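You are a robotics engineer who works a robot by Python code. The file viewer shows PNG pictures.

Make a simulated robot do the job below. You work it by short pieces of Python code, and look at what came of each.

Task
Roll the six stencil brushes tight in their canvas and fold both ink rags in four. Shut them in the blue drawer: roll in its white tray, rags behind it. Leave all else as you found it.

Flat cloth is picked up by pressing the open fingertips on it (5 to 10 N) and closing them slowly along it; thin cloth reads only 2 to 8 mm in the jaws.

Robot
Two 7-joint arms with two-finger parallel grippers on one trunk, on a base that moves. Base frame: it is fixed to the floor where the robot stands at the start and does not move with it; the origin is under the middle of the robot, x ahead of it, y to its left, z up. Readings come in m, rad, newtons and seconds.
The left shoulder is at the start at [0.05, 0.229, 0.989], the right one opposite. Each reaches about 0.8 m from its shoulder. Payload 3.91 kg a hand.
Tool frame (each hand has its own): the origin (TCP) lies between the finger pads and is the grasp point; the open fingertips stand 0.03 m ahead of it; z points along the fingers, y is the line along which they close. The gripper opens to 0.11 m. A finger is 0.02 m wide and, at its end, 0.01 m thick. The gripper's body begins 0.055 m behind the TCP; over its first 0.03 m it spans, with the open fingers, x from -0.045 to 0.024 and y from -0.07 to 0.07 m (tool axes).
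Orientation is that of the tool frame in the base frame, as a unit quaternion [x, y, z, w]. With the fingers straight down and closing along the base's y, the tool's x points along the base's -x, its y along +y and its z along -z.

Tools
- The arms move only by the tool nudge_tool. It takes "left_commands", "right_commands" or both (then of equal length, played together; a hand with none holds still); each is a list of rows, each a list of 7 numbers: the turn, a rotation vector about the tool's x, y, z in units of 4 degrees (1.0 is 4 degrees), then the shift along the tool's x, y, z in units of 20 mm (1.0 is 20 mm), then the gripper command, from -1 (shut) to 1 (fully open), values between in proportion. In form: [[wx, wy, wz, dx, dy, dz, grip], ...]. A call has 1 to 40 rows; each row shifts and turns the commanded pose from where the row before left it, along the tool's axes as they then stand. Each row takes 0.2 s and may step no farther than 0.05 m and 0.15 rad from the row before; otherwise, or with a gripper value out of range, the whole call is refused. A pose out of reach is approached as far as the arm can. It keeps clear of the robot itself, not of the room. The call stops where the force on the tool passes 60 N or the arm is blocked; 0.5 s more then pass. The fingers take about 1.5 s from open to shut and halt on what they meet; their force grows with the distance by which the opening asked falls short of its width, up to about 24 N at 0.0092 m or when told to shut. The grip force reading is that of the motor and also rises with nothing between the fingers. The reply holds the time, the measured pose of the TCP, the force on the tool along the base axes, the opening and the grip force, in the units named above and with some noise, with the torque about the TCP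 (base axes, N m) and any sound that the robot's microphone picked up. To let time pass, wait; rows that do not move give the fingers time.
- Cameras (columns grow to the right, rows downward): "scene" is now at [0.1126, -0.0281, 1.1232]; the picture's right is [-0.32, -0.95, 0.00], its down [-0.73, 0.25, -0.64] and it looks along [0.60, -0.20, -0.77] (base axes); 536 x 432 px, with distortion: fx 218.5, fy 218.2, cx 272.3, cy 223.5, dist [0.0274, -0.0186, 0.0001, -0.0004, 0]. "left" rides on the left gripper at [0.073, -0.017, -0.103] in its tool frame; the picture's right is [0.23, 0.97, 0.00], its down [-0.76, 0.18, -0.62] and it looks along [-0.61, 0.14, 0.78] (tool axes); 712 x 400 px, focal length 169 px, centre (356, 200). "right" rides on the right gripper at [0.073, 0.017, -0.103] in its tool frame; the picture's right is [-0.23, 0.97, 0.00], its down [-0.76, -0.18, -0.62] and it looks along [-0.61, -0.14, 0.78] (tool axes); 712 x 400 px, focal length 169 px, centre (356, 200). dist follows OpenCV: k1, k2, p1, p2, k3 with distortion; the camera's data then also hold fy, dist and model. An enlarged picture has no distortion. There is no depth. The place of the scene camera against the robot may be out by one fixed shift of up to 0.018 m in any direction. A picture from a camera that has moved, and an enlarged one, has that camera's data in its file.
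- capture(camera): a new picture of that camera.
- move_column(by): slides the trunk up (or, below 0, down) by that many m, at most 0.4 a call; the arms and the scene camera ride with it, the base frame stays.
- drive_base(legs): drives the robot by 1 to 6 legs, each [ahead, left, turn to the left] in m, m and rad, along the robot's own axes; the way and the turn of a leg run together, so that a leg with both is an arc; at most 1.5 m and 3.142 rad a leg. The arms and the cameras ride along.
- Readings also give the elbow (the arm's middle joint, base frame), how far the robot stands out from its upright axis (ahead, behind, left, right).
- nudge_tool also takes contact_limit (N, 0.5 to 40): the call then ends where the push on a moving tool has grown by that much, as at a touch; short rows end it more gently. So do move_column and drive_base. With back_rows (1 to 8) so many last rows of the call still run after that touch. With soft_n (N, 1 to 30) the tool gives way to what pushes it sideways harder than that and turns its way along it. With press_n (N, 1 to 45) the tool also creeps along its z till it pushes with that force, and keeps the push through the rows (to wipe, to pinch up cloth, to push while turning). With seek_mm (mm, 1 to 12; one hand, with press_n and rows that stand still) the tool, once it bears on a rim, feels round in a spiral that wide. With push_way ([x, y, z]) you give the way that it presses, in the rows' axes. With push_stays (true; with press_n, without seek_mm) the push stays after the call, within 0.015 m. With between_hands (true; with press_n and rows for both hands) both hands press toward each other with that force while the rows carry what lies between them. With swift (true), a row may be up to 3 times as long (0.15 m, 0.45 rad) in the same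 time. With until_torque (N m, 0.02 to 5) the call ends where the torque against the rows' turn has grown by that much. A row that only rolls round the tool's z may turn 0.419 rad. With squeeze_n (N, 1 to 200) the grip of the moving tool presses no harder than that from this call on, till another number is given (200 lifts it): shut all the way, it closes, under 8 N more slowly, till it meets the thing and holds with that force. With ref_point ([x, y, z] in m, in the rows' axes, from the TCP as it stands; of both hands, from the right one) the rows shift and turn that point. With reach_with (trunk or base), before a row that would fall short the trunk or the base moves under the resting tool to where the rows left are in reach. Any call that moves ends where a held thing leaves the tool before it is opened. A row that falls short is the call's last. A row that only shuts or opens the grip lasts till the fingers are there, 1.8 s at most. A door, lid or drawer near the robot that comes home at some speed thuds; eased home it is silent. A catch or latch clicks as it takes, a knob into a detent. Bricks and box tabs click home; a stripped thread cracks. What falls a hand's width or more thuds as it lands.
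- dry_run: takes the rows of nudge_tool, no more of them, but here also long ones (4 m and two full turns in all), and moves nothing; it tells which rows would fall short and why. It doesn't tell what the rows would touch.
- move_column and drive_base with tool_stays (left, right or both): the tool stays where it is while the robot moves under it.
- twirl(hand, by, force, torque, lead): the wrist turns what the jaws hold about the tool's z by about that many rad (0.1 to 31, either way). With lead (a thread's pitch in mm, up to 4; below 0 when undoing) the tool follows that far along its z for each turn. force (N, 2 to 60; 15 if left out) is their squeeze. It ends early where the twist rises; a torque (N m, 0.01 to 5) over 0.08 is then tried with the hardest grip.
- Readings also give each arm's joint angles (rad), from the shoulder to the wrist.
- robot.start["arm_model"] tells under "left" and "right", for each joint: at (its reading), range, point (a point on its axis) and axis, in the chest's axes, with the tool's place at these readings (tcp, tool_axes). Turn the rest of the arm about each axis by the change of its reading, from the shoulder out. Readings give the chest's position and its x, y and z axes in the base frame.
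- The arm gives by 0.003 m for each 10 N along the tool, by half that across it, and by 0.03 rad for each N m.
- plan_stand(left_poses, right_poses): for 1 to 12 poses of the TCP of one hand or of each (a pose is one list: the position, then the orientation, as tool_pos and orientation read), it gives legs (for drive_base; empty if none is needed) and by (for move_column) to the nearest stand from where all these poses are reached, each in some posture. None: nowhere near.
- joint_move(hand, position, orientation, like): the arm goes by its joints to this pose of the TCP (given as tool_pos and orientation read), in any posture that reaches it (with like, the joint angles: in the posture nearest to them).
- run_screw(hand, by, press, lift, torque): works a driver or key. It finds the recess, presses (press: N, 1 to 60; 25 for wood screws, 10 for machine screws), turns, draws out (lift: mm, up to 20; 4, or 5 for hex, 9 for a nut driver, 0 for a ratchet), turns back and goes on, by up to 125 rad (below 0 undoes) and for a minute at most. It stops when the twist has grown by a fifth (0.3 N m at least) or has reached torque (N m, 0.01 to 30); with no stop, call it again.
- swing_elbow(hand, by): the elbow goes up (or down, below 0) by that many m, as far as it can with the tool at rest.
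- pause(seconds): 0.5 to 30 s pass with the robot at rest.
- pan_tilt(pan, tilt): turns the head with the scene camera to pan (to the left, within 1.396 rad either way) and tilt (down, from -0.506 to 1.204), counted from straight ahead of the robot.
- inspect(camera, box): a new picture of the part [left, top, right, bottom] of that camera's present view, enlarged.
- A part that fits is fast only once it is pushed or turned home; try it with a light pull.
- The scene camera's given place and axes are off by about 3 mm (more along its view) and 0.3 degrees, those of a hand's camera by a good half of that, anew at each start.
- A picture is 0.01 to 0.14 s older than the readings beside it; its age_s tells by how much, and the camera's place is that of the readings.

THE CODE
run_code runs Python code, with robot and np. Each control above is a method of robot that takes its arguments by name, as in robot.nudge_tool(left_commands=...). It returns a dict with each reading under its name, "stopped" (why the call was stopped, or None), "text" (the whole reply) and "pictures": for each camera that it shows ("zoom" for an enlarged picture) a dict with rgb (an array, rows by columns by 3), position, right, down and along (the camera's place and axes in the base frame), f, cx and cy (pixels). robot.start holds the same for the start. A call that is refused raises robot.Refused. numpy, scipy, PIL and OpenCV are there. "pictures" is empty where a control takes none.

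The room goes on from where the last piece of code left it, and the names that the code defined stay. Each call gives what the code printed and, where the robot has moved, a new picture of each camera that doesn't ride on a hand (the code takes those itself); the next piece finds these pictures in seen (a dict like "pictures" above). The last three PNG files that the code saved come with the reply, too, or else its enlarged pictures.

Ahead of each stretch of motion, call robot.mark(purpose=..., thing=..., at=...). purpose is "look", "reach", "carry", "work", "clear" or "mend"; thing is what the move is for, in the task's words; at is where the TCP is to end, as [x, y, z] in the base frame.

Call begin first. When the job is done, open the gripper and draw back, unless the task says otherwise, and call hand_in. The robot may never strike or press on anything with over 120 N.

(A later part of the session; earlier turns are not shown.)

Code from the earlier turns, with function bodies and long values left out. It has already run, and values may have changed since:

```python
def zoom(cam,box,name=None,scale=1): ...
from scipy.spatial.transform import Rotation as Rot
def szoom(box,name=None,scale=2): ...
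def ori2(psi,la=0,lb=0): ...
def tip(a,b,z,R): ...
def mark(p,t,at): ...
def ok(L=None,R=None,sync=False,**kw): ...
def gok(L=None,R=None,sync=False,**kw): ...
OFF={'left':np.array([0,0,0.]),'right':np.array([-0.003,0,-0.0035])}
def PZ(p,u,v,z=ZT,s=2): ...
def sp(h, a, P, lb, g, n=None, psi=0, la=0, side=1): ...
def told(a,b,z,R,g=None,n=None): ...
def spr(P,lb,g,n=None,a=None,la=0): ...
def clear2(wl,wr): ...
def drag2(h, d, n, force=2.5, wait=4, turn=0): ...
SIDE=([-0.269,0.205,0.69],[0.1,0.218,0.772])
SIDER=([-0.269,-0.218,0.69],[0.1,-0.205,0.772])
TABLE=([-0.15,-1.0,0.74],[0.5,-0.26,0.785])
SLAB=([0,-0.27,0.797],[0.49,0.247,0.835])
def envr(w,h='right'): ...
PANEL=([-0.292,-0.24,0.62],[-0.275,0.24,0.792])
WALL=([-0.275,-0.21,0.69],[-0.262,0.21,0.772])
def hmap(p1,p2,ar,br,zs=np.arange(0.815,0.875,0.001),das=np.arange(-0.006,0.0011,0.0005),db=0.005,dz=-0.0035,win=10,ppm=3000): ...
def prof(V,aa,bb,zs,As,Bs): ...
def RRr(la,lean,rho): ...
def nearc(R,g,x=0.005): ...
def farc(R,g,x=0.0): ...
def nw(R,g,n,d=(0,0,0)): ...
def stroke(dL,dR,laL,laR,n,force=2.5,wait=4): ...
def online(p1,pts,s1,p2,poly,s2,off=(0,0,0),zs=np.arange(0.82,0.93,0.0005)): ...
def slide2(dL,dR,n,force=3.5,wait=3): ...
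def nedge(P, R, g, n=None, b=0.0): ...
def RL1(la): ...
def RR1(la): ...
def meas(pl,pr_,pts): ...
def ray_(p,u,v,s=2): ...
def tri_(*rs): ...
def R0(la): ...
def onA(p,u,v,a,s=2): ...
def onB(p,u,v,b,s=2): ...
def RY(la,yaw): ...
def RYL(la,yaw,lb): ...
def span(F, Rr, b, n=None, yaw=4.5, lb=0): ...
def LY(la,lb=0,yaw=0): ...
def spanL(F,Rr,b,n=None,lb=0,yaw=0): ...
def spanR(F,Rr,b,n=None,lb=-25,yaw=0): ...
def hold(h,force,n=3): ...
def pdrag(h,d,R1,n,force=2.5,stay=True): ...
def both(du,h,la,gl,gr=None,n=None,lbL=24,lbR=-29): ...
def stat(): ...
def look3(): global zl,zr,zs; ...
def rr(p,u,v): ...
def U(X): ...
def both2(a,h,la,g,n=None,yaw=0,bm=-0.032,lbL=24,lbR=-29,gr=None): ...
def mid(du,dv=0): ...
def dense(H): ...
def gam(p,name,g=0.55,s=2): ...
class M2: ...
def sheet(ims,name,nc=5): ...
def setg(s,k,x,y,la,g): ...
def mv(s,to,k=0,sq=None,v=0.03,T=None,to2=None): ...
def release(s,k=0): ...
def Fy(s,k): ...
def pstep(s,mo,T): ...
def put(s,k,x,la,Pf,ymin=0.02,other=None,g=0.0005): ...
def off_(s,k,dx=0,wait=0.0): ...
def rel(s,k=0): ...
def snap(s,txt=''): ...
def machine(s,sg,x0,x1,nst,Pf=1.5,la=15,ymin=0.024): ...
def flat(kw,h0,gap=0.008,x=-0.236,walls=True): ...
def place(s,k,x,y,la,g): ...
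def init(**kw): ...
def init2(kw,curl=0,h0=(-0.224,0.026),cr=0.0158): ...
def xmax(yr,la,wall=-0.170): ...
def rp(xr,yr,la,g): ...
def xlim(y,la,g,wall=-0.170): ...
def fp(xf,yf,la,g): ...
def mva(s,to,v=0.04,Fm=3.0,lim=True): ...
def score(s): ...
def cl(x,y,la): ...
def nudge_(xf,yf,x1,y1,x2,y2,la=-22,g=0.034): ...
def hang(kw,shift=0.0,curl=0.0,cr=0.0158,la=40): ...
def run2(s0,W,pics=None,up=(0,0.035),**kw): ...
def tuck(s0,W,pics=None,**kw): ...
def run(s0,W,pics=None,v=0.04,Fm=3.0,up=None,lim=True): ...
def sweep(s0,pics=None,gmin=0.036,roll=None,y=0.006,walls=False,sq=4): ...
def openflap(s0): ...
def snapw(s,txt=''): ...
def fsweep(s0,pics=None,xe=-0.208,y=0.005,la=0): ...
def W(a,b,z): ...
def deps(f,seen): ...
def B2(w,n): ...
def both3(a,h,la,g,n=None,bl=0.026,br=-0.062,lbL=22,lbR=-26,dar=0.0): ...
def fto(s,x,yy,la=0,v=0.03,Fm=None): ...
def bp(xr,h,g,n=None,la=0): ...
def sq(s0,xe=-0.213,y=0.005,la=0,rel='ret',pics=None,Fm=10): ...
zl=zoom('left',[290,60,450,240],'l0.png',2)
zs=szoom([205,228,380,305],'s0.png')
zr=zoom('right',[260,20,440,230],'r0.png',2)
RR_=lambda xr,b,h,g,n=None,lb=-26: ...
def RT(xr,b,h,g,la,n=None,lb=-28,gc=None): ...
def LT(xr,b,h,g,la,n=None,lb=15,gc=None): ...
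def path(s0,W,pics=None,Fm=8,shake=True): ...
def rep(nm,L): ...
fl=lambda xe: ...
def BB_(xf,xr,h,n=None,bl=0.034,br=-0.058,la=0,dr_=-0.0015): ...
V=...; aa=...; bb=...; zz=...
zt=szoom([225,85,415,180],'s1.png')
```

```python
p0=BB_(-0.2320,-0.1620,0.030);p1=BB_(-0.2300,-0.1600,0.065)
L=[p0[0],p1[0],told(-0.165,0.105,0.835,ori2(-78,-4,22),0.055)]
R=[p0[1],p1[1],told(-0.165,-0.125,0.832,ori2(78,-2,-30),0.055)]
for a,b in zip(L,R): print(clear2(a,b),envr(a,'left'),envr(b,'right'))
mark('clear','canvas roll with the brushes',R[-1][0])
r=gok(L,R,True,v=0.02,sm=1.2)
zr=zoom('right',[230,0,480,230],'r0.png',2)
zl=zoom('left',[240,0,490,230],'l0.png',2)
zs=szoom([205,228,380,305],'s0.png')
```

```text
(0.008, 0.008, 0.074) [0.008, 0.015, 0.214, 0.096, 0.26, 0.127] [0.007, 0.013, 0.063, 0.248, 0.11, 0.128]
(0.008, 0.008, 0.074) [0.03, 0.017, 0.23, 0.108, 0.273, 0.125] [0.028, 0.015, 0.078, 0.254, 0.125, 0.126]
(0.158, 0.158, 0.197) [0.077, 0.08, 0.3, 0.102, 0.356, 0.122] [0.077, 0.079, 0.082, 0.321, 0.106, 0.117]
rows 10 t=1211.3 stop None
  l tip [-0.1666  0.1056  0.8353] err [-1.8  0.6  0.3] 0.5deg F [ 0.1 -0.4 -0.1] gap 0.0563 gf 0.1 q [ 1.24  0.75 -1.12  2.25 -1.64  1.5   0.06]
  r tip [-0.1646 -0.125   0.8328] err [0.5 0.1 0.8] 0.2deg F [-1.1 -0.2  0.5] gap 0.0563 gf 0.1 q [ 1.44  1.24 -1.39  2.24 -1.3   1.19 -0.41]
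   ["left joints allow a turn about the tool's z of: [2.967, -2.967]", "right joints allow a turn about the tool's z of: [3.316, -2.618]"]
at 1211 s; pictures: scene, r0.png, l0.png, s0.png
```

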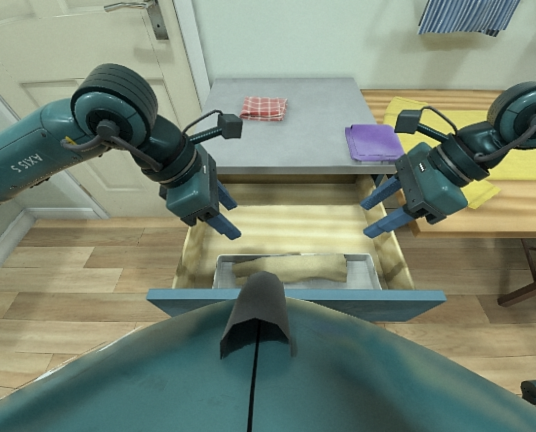

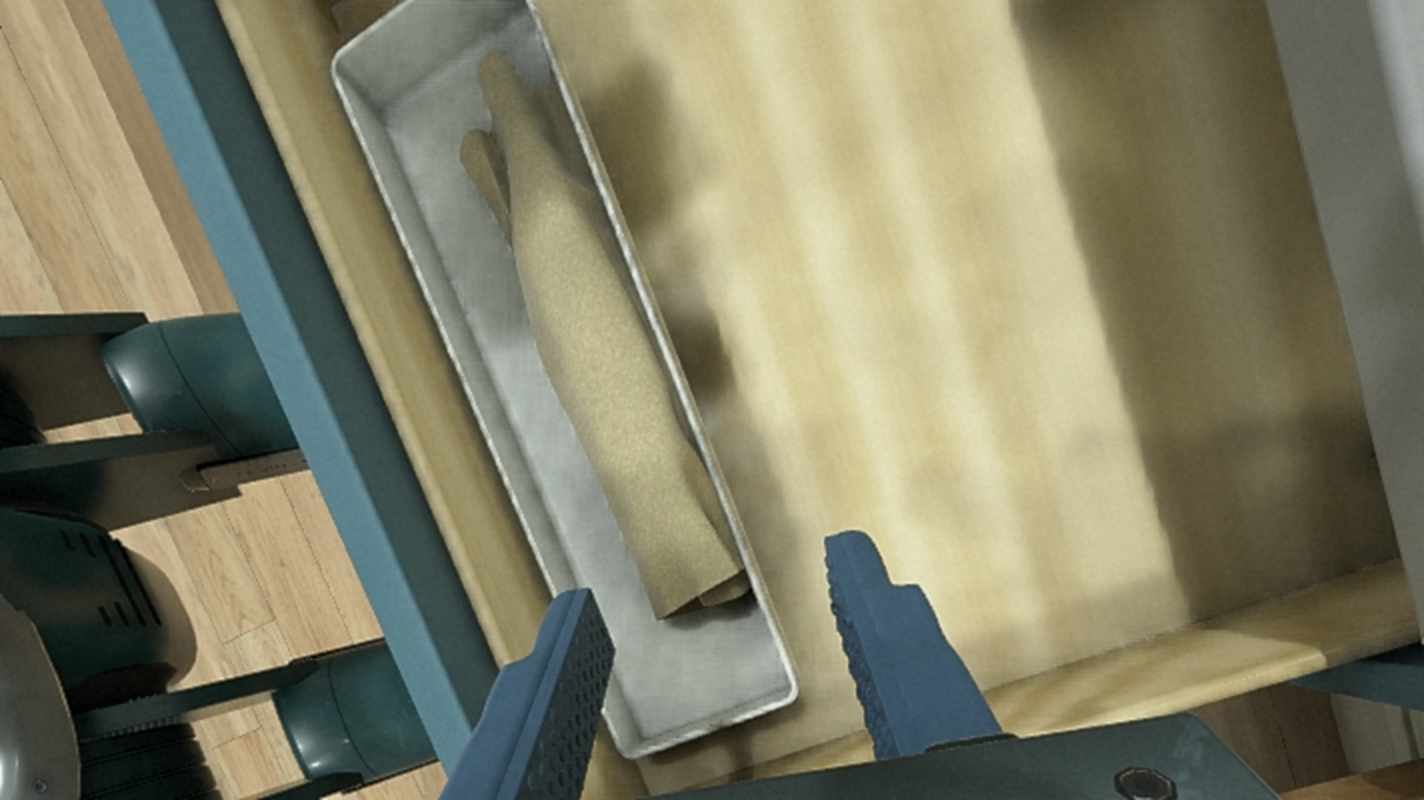

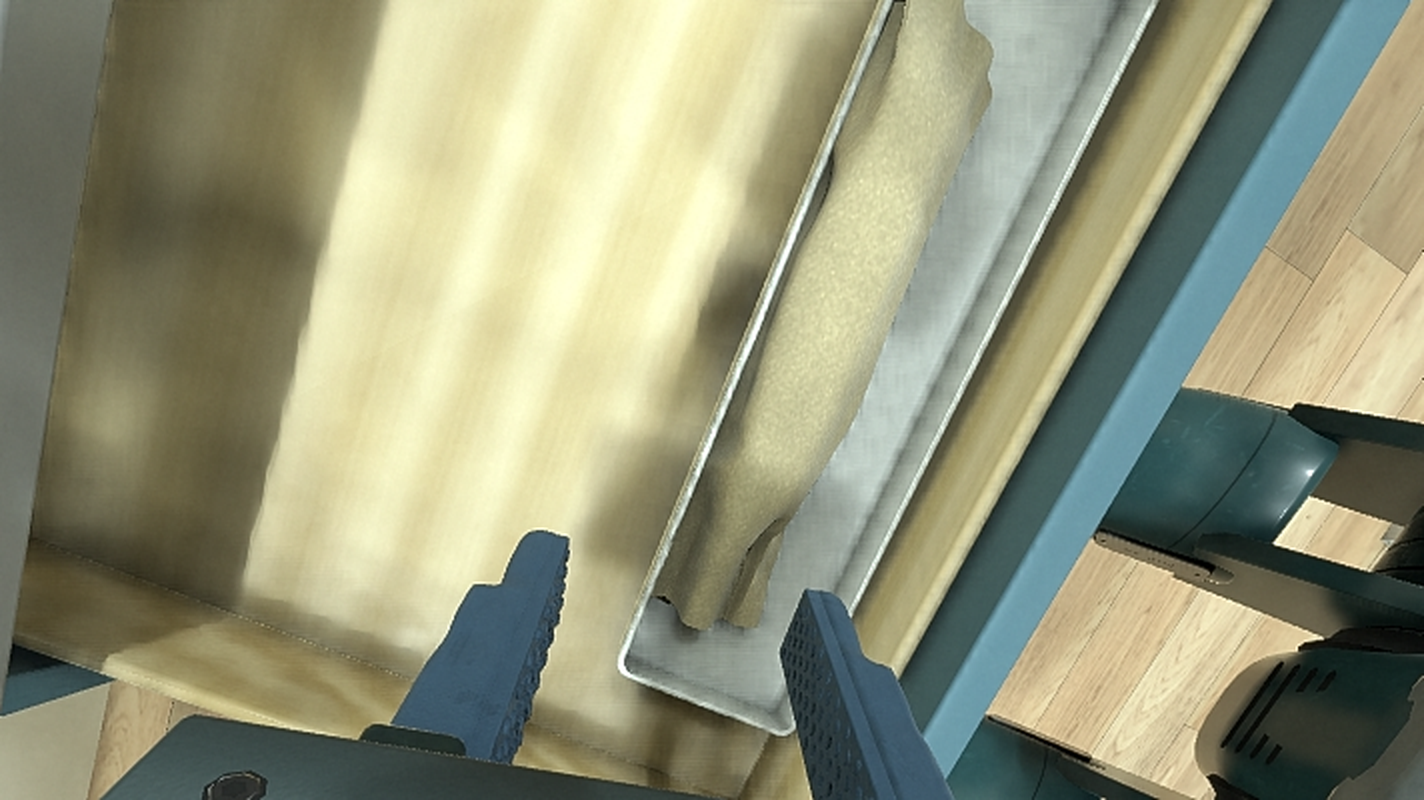

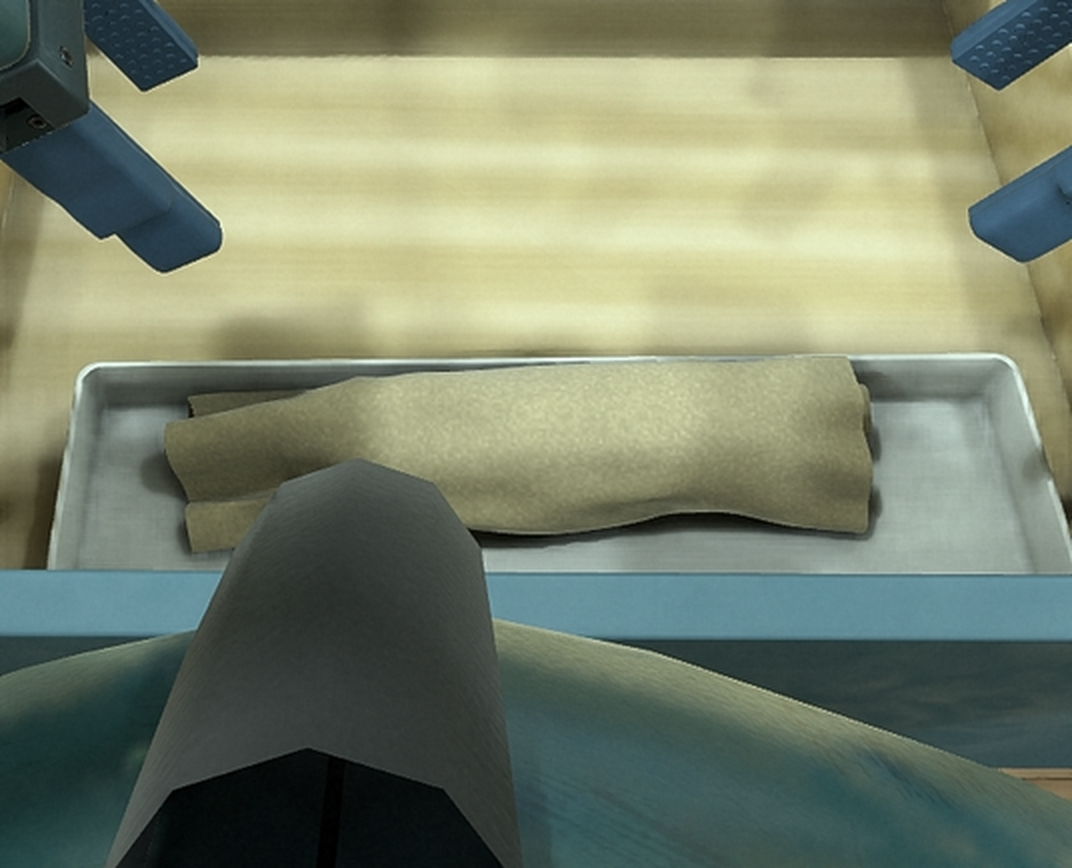

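```python
aP=0.078
R=[told(-0.075,-0.225,0.875,ori2(42,0,-42),0.06),told(0.045,-0.272,0.862,ori2(6,0,-48),0.06),spr((-0.292,0.816),-48,0.06,a=aP),spr((-0.283,0.806),-48,0.06,2,a=aP)]
RD=ori2(0,-38,0)
L=[told(-0.05,0.11,0.89,ori2(-48,-15,14),0.045),told(0.15,0.08,0.895,ori2(-10,-33,3),0.04),told(0.243,0.066,0.862,RD,0.04),told(0.247,0.066,0.850,RD,0.04,2)]
for w in R: print(envr(w,'right'))
for a,b in zip(L,R): print(clear2(a,b))
print(ok(L,R))
```

```text
[0.191, 0.192, 0.085, 0.421, 0.063, 0.043]
[0.314, 0.316, 0.1, 0.463, 0.043, 0.02]
[0.332, 0.336, 0.082, 0.457, 0.016, 0.003]
[0.326, 0.33, 0.069, 0.446, 0.006, 0.0]
(0.273, 0.299, 0.275)
(0.267, 0.302, 0.299)
(0.257, 0.289, 0.295)
(0.249, 0.281, 0.288)
DRY: left hand would fall short: row 15 (row 15: the arm is stretched; short by 0.003 m and 0.0 rad; no clear posture reaches the last pose from here; it does with the base 0.1 m ahead and 0.0 to the left; it does with the tool turned by [-0.209, -0.471, 0.0] rad about the base axes; with reach_with the robot looks for a place from which the rows are in reach)
False
at 1211 s; pictures: scene
```

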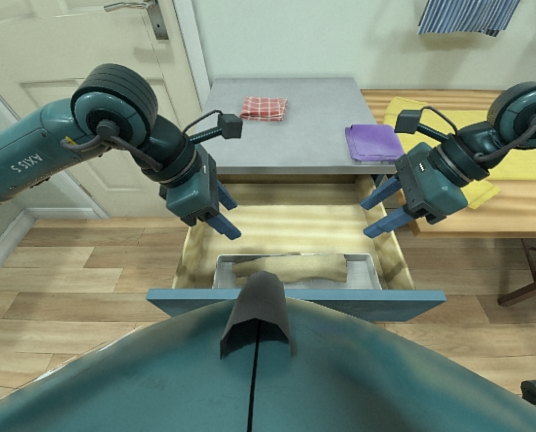

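```python
print(SLAB,TABLE,SIDER,SIDE,PANEL,WALL)
RZ=lambda d:Rot.from_euler('z',d,degrees=True).as_matrix()
for la,yw,a in [(-42,-12,0.243),(-45,-12,0.243),(-48,-12,0.243),(-45,-12,0.235)]:
    RD=RZ(yw)@ori2(0,la,0)
    L=[told(-0.05,0.11,0.89,ori2(-48,-18,14),0.045),told(0.14,0.085,0.895,RZ(yw)@ori2(-8,la+5,0),0.04),told(a-0.006,0.066,0.862,RD,0.04),told(a,0.066,0.828,RD,0.04,2)]
    print(la,yw,a,ok(L,None))
```

```text
([0, -0.27, 0.797], [0.49, 0.247, 0.835]) ([-0.15, -1.0, 0.74], [0.5, -0.26, 0.785]) ([-0.269, -0.218, 0.69], [0.1, -0.205, 0.772]) ([-0.269, 0.205, 0.69], [0.1, 0.218, 0.772]) ([-0.292, -0.24, 0.62], [-0.275, 0.24, 0.792]) ([-0.275, -0.21, 0.69], [-0.262, 0.21, 0.772])
-42 -12 0.243 True
-45 -12 0.243 True
-48 -12 0.243 True
-45 -12 0.235 True
at 1211 s; pictures: scene
```

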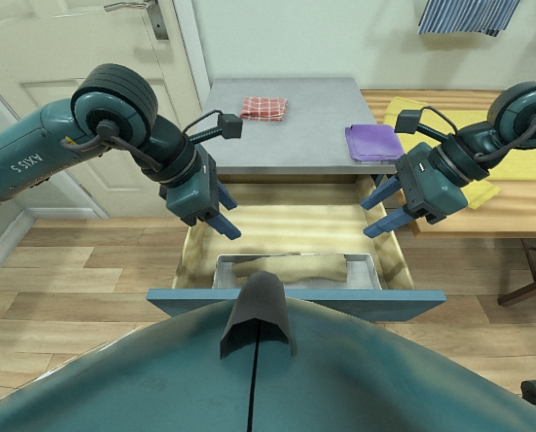

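```python
RD=RZ(-12)@ori2(0,-43,0)
L=[told(-0.05,0.11,0.89,ori2(-48,-18,14),0.045),told(0.14,0.085,0.895,RZ(-12)@ori2(-8,-38,0),0.04),told(0.236,0.066,0.864,RD,0.04),told(0.243,0.066,0.853,RD,0.04,2)]
mark('reach','purple ink rag (right hand) and red ink rag (left hand)',R[-1][0])
r=gok(L,R)
zr=zoom('right',[230,40,480,240],'r0.png',2)
zl=zoom('left',[240,40,490,240],'l0.png',2)
zs=szoom([225,85,435,200],'s0.png')
```

```text
rows 16 t=1214.8 stop None
  l tip [0.243  0.0652 0.8533] err [ 0.  -0.8  0.4] 0.2deg F [ 0.3 -0.5  0. ] gap 0.0412 gf 0.0 q [ 1.45 -0.   -1.19  0.64 -2.25  1.    0.46]
  r tip [ 0.0742 -0.2632  0.8243] err [-0.9 -0.3 -0.6] 0.3deg F [-1.4 -0.4  0.6] gap 0.0592 gf 0.1 q [ 1.44  0.72 -1.42  0.62 -0.84  1.61 -0.09]
   ["left joints allow a turn about the tool's z of: [3.491, -2.793]", "right joints allow a turn about the tool's z of: [3.142, -2.967]"]
at 1215 s; pictures: scene, r0.png, l0.png, s0.png
```

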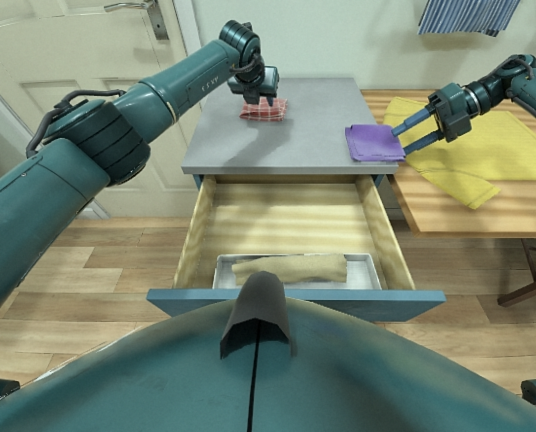

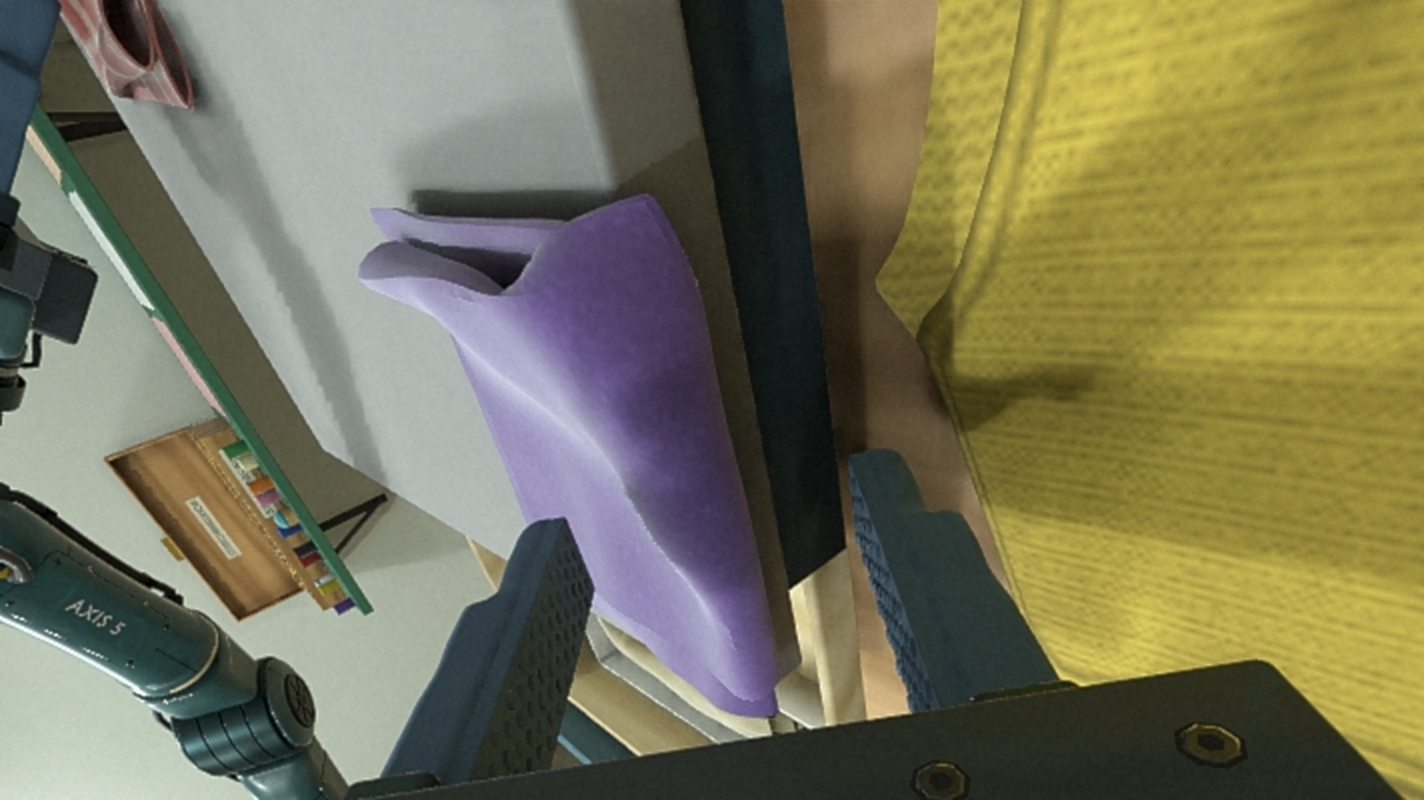

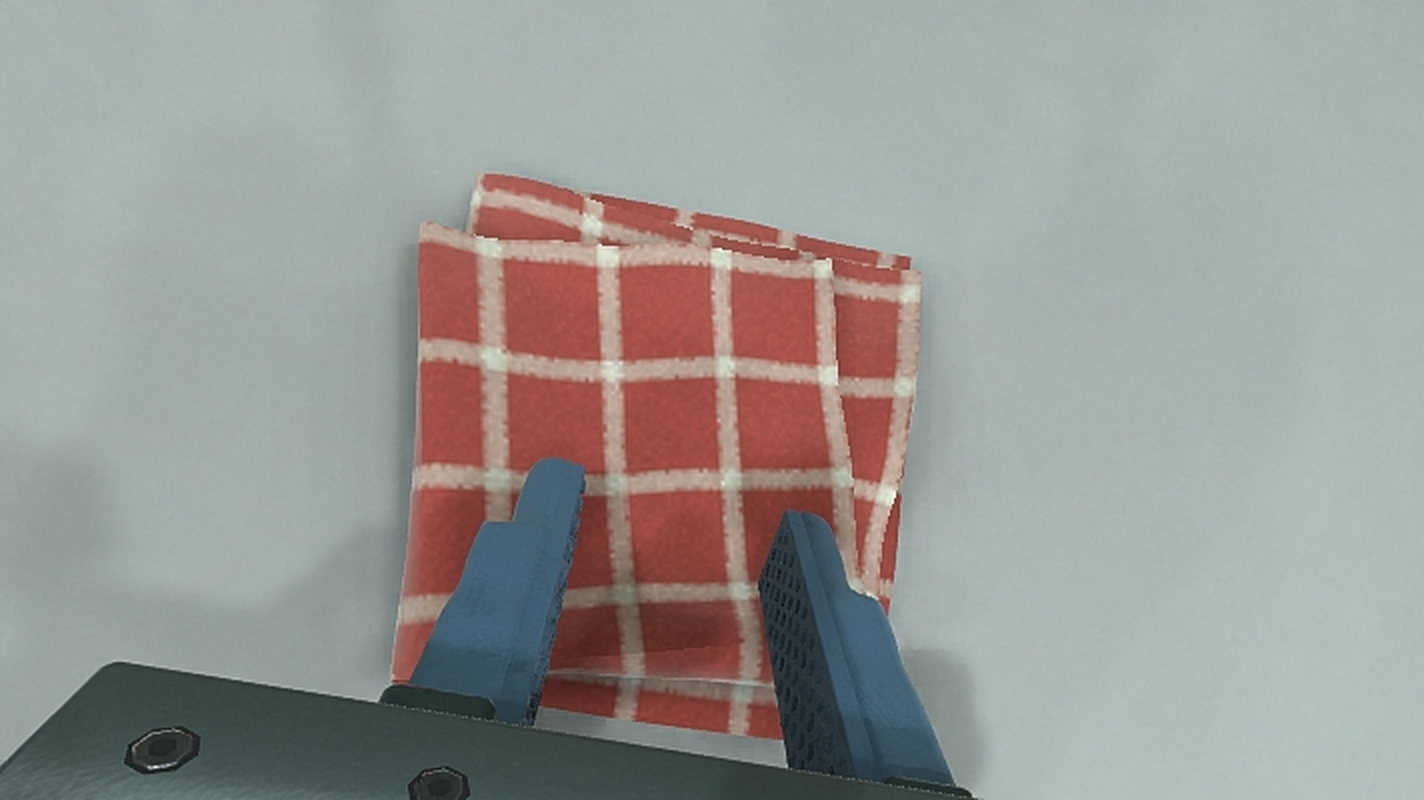

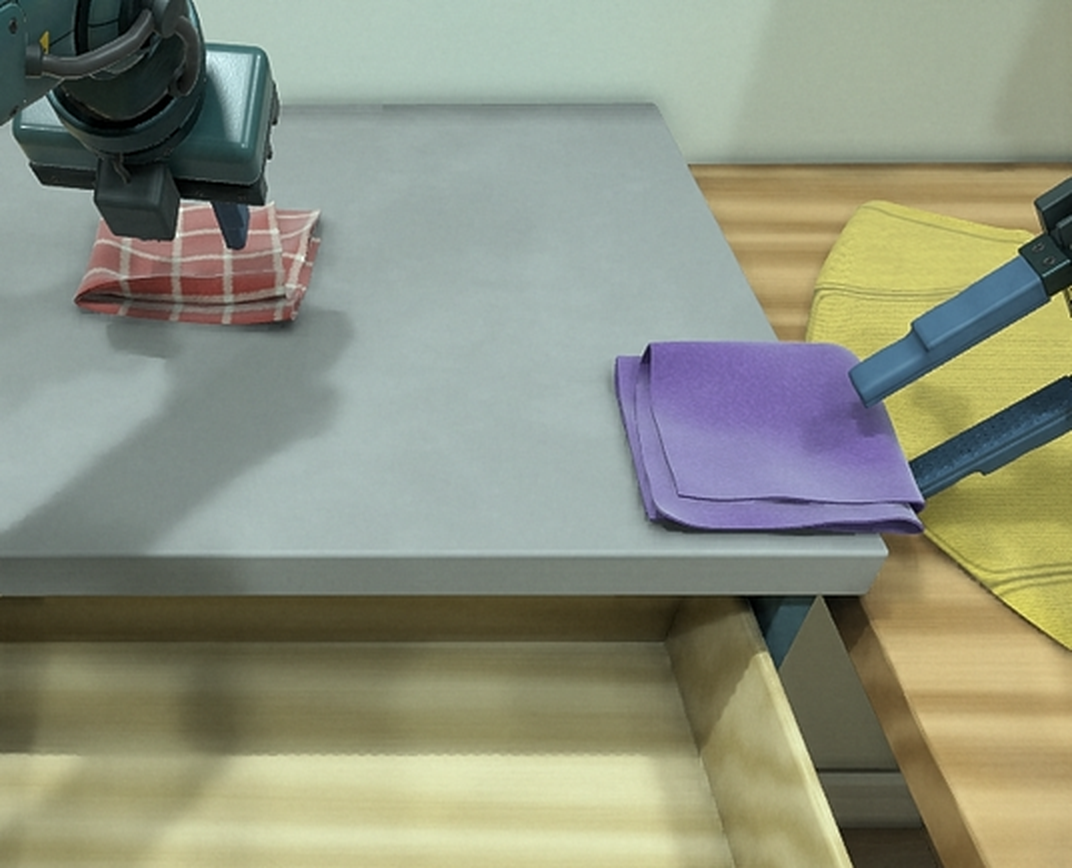

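```python
R=[spr((-0.268,0.803),-48,0.06,2,a=aP),spr((-0.2565,0.804),-48,0.06,2,a=aP),spr((-0.2555,0.82),-48,0.056,2,a=aP),spr((-0.2545,0.834),-48,0.05,2,a=aP),spr((-0.244,0.8335),-48,0.046,2,a=aP)]
mark('reach','purple ink rag',R[-1][0])
r=gok(None,R,sm=0.8)
zr=zoom('right',[230,40,480,240],'r0.png',2)
zs=szoom([325,105,435,185],'s0.png')
```

```text
rows 11 t=1217.4 stop None
  r tip [ 0.0755 -0.2291  0.8475] err [ 0.5 -0.3  0.5] 0.5deg F [-1.4 -0.5  0.6] gap 0.0473 gf 0.1 q [ 1.48  0.73 -1.42  0.77 -0.85  1.56  0.04]
   ["right joints allow a turn about the tool's z of: [3.142, -2.967]"]
at 1217 s; pictures: scene, r0.png, s0.png
```

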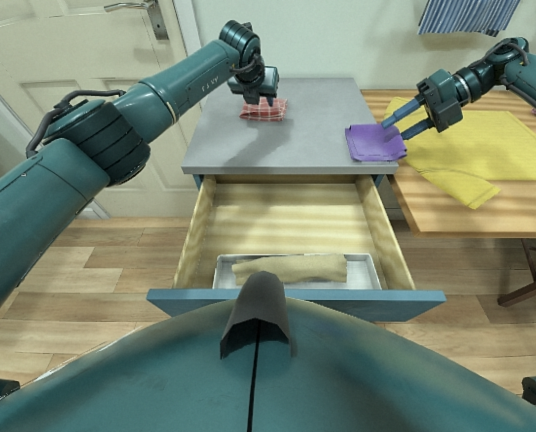

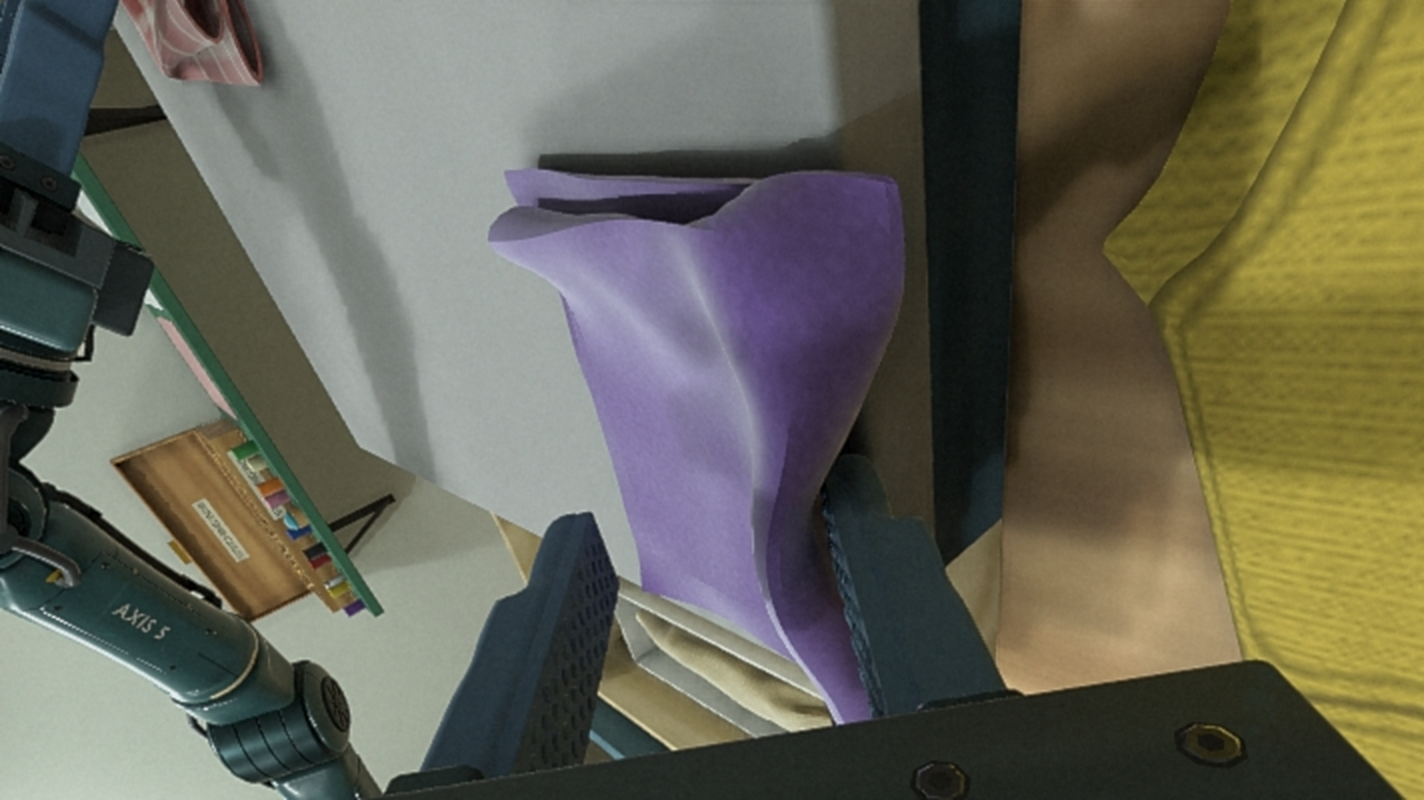

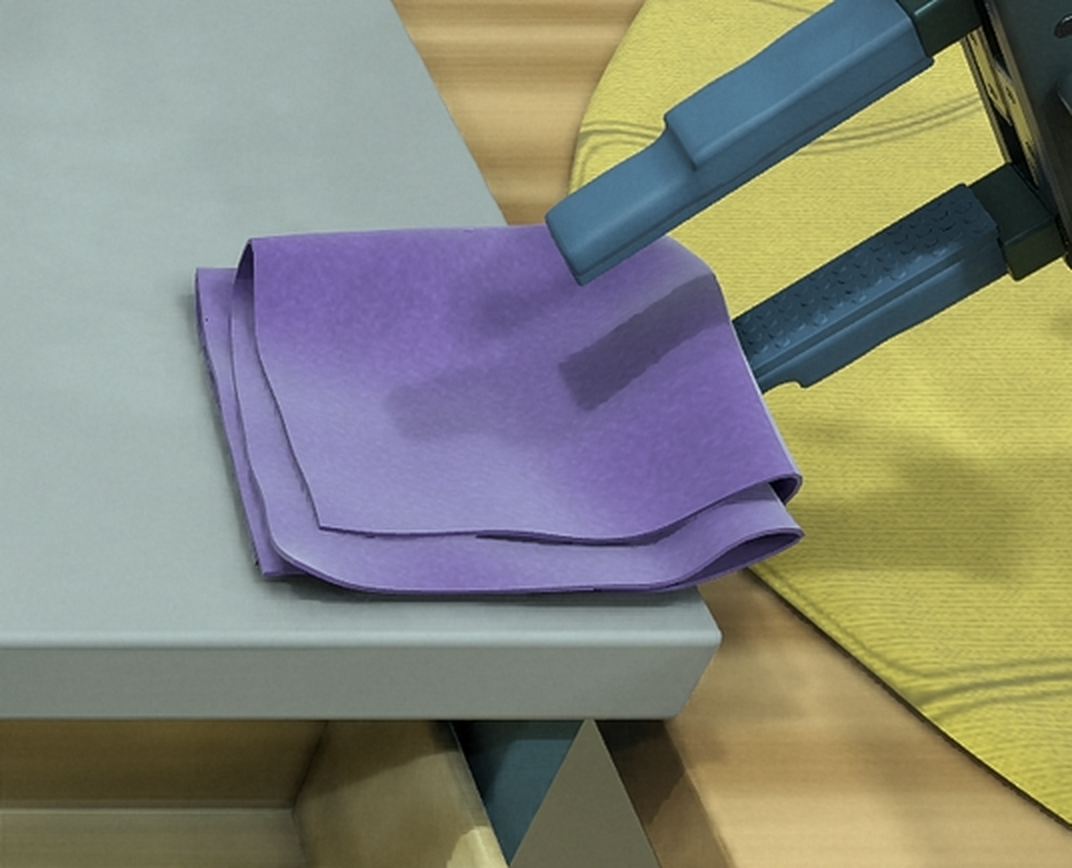

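```python
w=spr((-0.2425,0.8335),-48,0.008,5,a=aP)
R=[w,(w[0],w[1],0.0,3)]
r=gok(None,R,sm=0.8,squeeze_n=15)
zr=zoom('right',[230,40,480,240],'r0.png',2)
zs=szoom([325,105,435,185],'s0.png')
```

```text
rows 9 t=1219.9 stop None
  r tip [ 0.0744 -0.2395  0.8331] err [-0.5  0.3  0.1] 0.2deg F [-1.1 -0.4  0.5] gap 0.0036 gf 14.7 q [ 1.45  0.73 -1.41  0.73 -0.85  1.57 -0.01]
   ["right joints allow a turn about the tool's z of: [3.142, -2.967]"]
at 1220 s; pictures: scene, r0.png, s0.png
```

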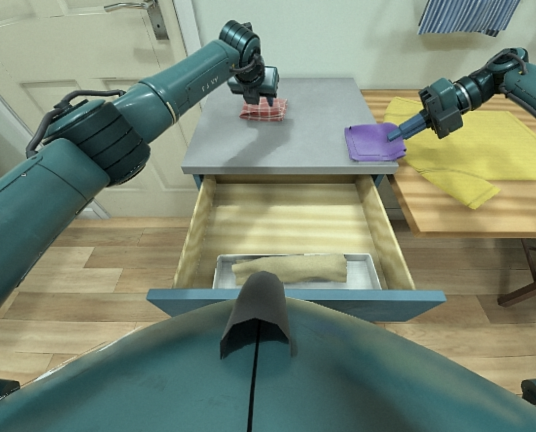

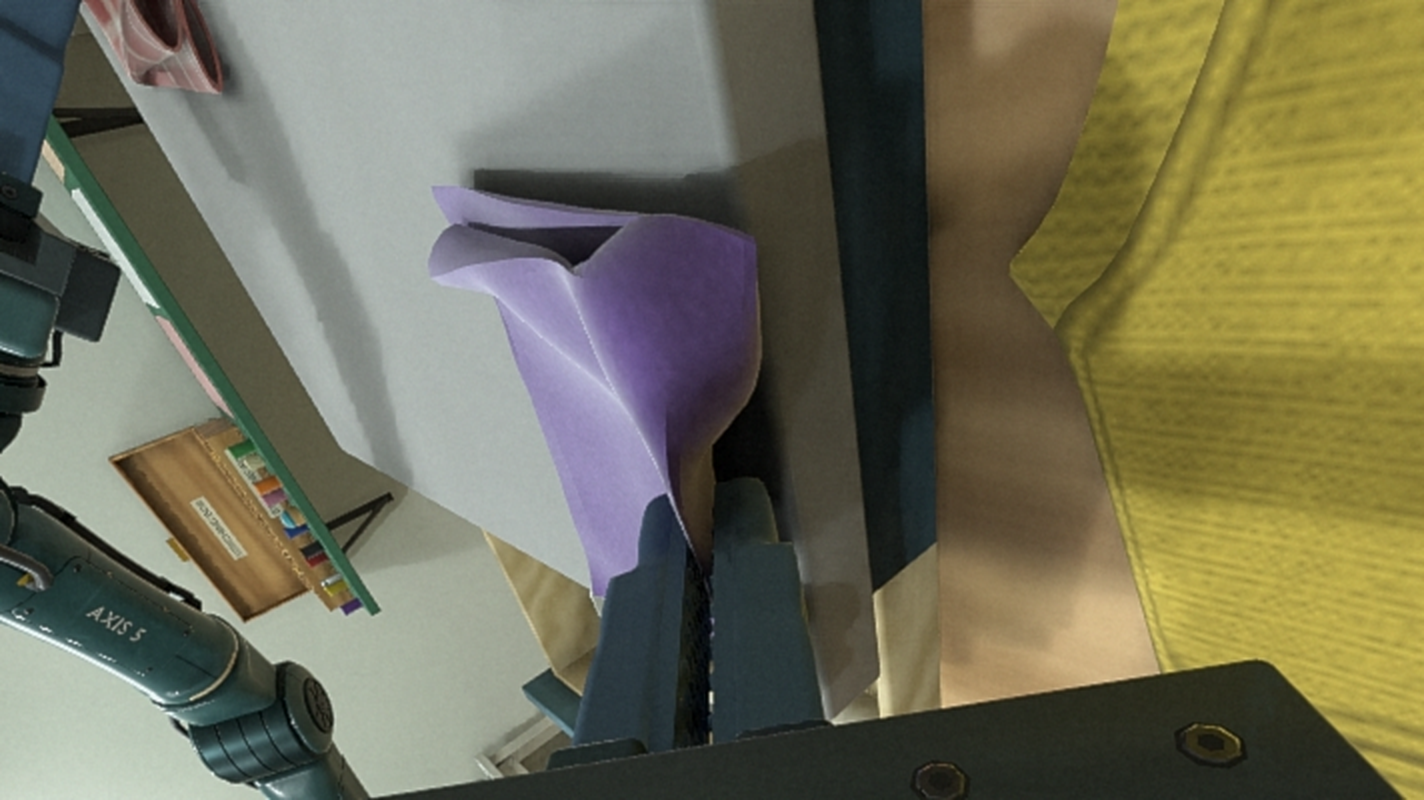

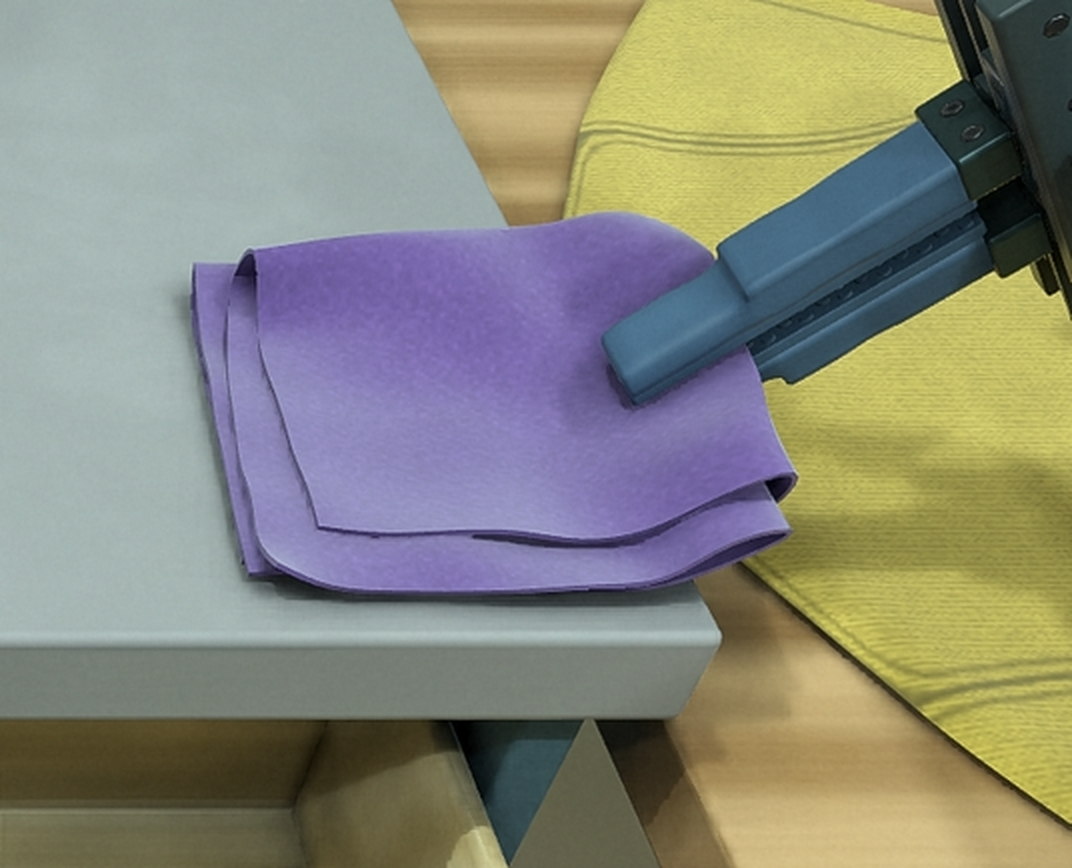

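```python
for nm,(u,v,z) in dict(sp_rear=(420,222,0.830),sp_mid=(413,470,0.830),sp_front=(392,678,0.830),in_rear=(482,175,0.828),rr=(921,272,0.828),rr2=(910,257,0.825),r_mid=(888,600,0.828),top_rr=(830,260,0.834),front=(640,722,0.826)).items():
    print(nm,np.round(PZ(zl,u,v,z),4))
```

```text
sp_rear [0.3253 0.1226 0.83  ]
sp_mid [0.2624 0.1255 0.83  ]
sp_front [0.2121 0.1313 0.83  ]
in_rear [0.3403 0.1075 0.828 ]
rr [ 0.3213 -0.0128  0.828 ]
rr2 [ 0.3276 -0.0114  0.825 ]
r_mid [0.228  0.0031 0.828 ]
top_rr [0.3193 0.017  0.834 ]
front [0.1983 0.0721 0.826 ]
at 1220 s; pictures: none, as the robot has not moved
```

```python
mark('carry','red ink rag',tip(0.080,0.200,0.831,RD))
r=gok([told(0.247,0.066,0.8345,RD,0.04,3)],None,sm=0.8)
drag2('left',(-0.167,0.134,0),15,force=2.5,wait=3,turn=4)
zl=zoom('left',[240,40,490,240],'l0.png',2)
zs=szoom([160,100,290,190],'s0.png')
```

```text
rows 4 t=1221.4 stop None
  l tip [0.2476 0.0656 0.834 ] err [ 0.5 -0.5 -0.5] 0.4deg F [-0.2 -0.3 -0.1] gap 0.0399 gf 0.1 q [ 1.43 -0.03 -1.2   0.59 -2.26  0.96  0.44]
   ["left joints allow a turn about the tool's z of: [3.491, -2.793]"]
None tip [0.0803 0.2    0.833 ] F [ 1.1 -1.   3.3]
at 1225 s; pictures: scene, l0.png, s0.png
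```

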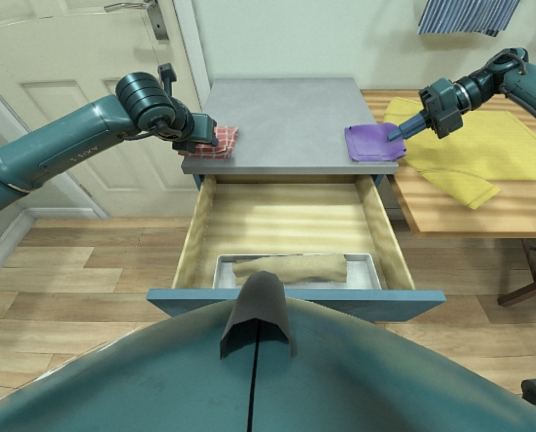

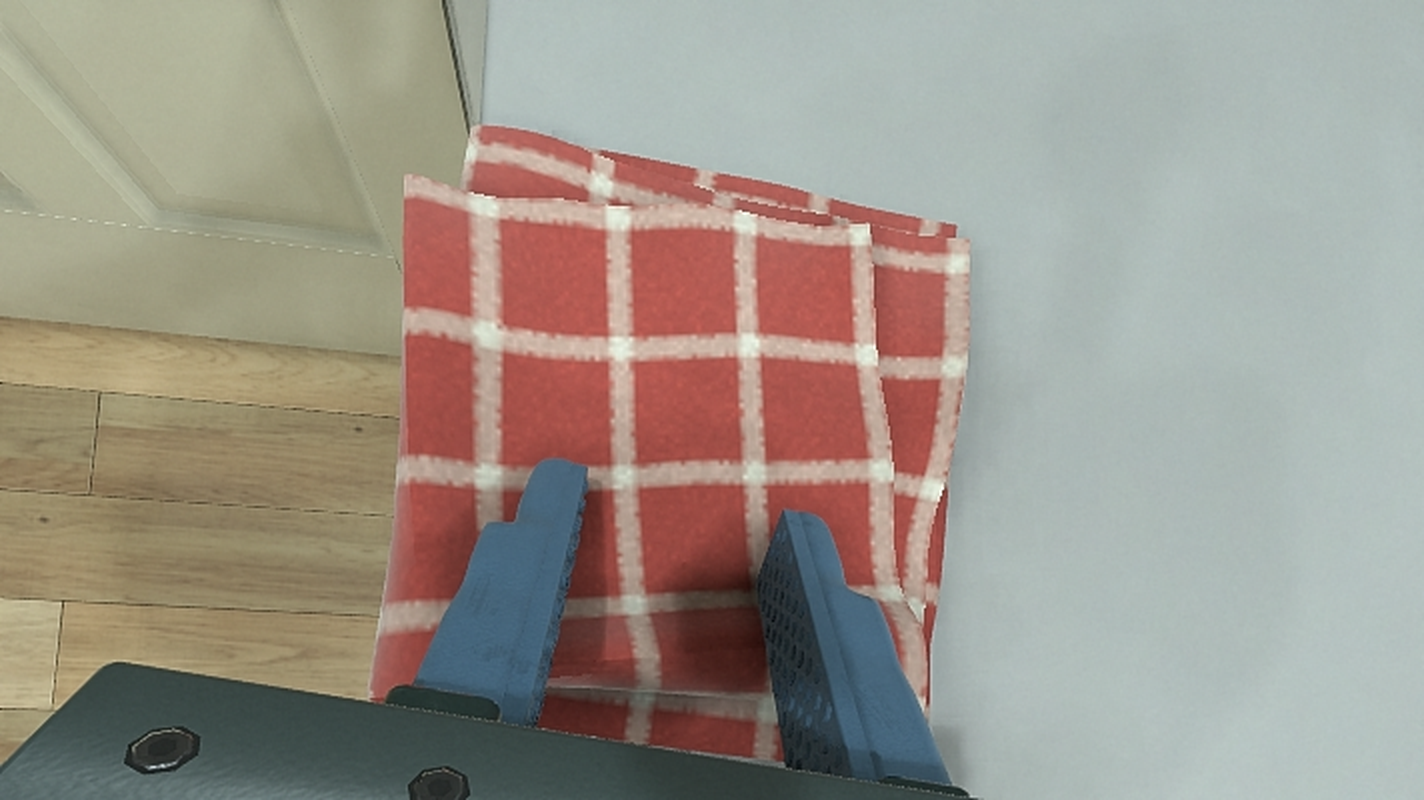

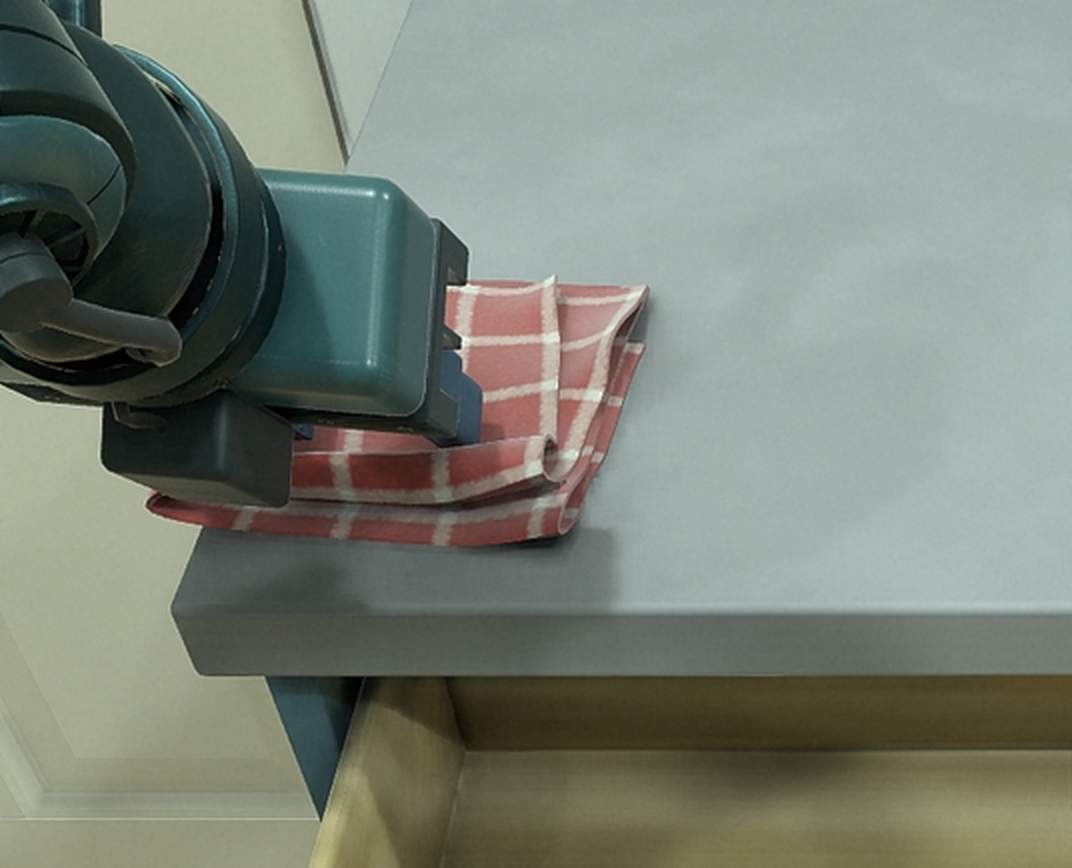

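```python
for nm,(u,v,z) in dict(edge1=(487,20,0.8225),edge2=(482,115,0.8225),sp_rear=(405,175,0.830),sp_mid=(398,460,0.830),sp_front=(372,695,0.830),in_rear=(478,127,0.828),rr=(968,240,0.828),r_mid=(935,650,0.828)).items():
    print(nm,np.round(PZ(zl,u,v,z),4))
for nm,(u,v,z) in dict(corner=(175,603,0.822),edge=(345,170,0.822),sp_front=(147,505,0.828),fr=(565,535,0.826),fmid=(400,543,0.826)).items():
    print(nm,np.round(PZ(zs,u,v,z),4))
aR=0.095
spl=lambda P,g,n=None: sp('left',aR,P,48,g,n)
R1=RZ(-8)@ori2(0,-43,0)
L=[told(0.079,0.201,0.852,R1,0.042,2),told(0.082,0.225,0.885,ori2(-4,-28,18),0.05),told(0.092,0.268,0.868,ori2(0,-6,43),0.06),spl((0.286,0.818),0.06),spl((0.275,0.805),0.06,2)]
RP=lambda lb:ori2(0,0,lb)
R=[told(0.075,-0.232,0.865,RP(-46),0),told(0.074,-0.200,0.912,RP(-38),0),told(0.062,-0.165,0.950,RP(-30),0),told(-0.03,-0.07,0.945,RP(-28),0),told(-0.078,0.06,0.88,RP(-28),0),told(-0.080,0.105,0.815,RP(-28),0)]
for w in R: print(envr(w,'right'),clear2(L[-1],w))
print(ok(L,R,v=0.028))
```

```text
edge1 [0.204  0.248  0.8225]
edge2 [0.1795 0.248  0.8225]
sp_rear [0.1562 0.2625 0.83  ]
sp_mid [0.0916 0.2604 0.83  ]
sp_front [0.0412 0.2628 0.83  ]
in_rear [0.1717 0.2478 0.828 ]
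rr [0.1606 0.126  0.828 ]
r_mid [0.0553 0.1354 0.828 ]
corner [0.0004 0.2424 0.822 ]
edge [0.2369 0.2417 0.822 ]
sp_front [0.0358 0.2572 0.828 ]
fr [0.0251 0.1381 0.826 ]
fmid [0.0214 0.1836 0.826 ]
[0.331, 0.334, 0.086, 0.439, 0.071, 0.019] (0.497, 0.483, 0.447)
[0.349, 0.351, 0.131, 0.421, 0.127, 0.068] (0.46, 0.452, 0.417)
[0.36, 0.357, 0.173, 0.402, 0.178, 0.108] (0.424, 0.421, 0.389)
[0.277, 0.277, 0.206, 0.318, 0.221, 0.105] (0.341, 0.346, 0.314)
[0.204, 0.201, 0.222, 0.175, 0.258, 0.078] (0.233, 0.233, 0.217)
[0.171, 0.171, 0.224, 0.1, 0.268, 0.06] (0.193, 0.183, 0.192)
True
at 1225 s; pictures: scene
```

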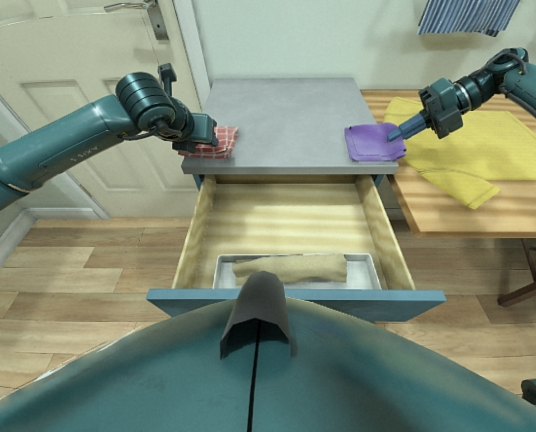

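```python
drag2('left',(0,0.008,0),3,force=2.5,wait=0)
L=[told(0.079,0.208,0.852,R1,0.042,2),told(0.082,0.232,0.885,ori2(-4,-28,18),0.05),told(0.092,0.275,0.868,ori2(0,-6,43),0.06),spl((0.293,0.818),0.06),spl((0.283,0.805),0.06,2)]
R=[told(0.075,-0.232,0.865,RP(-46),0),told(0.074,-0.200,0.912,RP(-38),0),told(0.062,-0.165,0.950,RP(-30),0),told(-0.035,-0.08,0.950,RP(-26),0),told(-0.088,0.05,0.895,RP(-24),0),told(-0.090,0.118,0.822,ori2(0,-3,-24),0)]
mark('carry','purple ink rag',R[-1][0])
r=gok(L,R,v=0.026)
zr=zoom('right',[230,40,480,240],'r0.png',2)
zl=zoom('left',[240,40,490,240],'l0.png',2)
zs=szoom([160,130,400,300],'s0.png')
```

```text
None tip [0.0807 0.2069 0.8332] F [-0.1 -1.5  3.5]
rows 23 t=1231.4 stop None
  l tip [0.0946 0.2644 0.8263] err [-0.3  1.4 -1. ] 0.2deg F [0.1 0.1 0.1] gap 0.0601 gf 0.0 q [ 1.29  0.54 -0.89  0.68 -1.3   1.64  0.1 ]
  r tip [-0.0905  0.1183  0.8217] err [-0.5  0.2 -0.4] 0.4deg F [-1.1 -0.4  0.5] gap 0.0036 gf 14.3 q [ 1.74  0.3  -1.74  1.72 -1.4   1.01  1.38]
   ["left joints allow a turn about the tool's z of: [2.967, -2.967]", "right joints allow a turn about the tool's z of: [2.618, -4.363]"]
at 1232 s; pictures: scene, r0.png, l0.png, s0.png
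```

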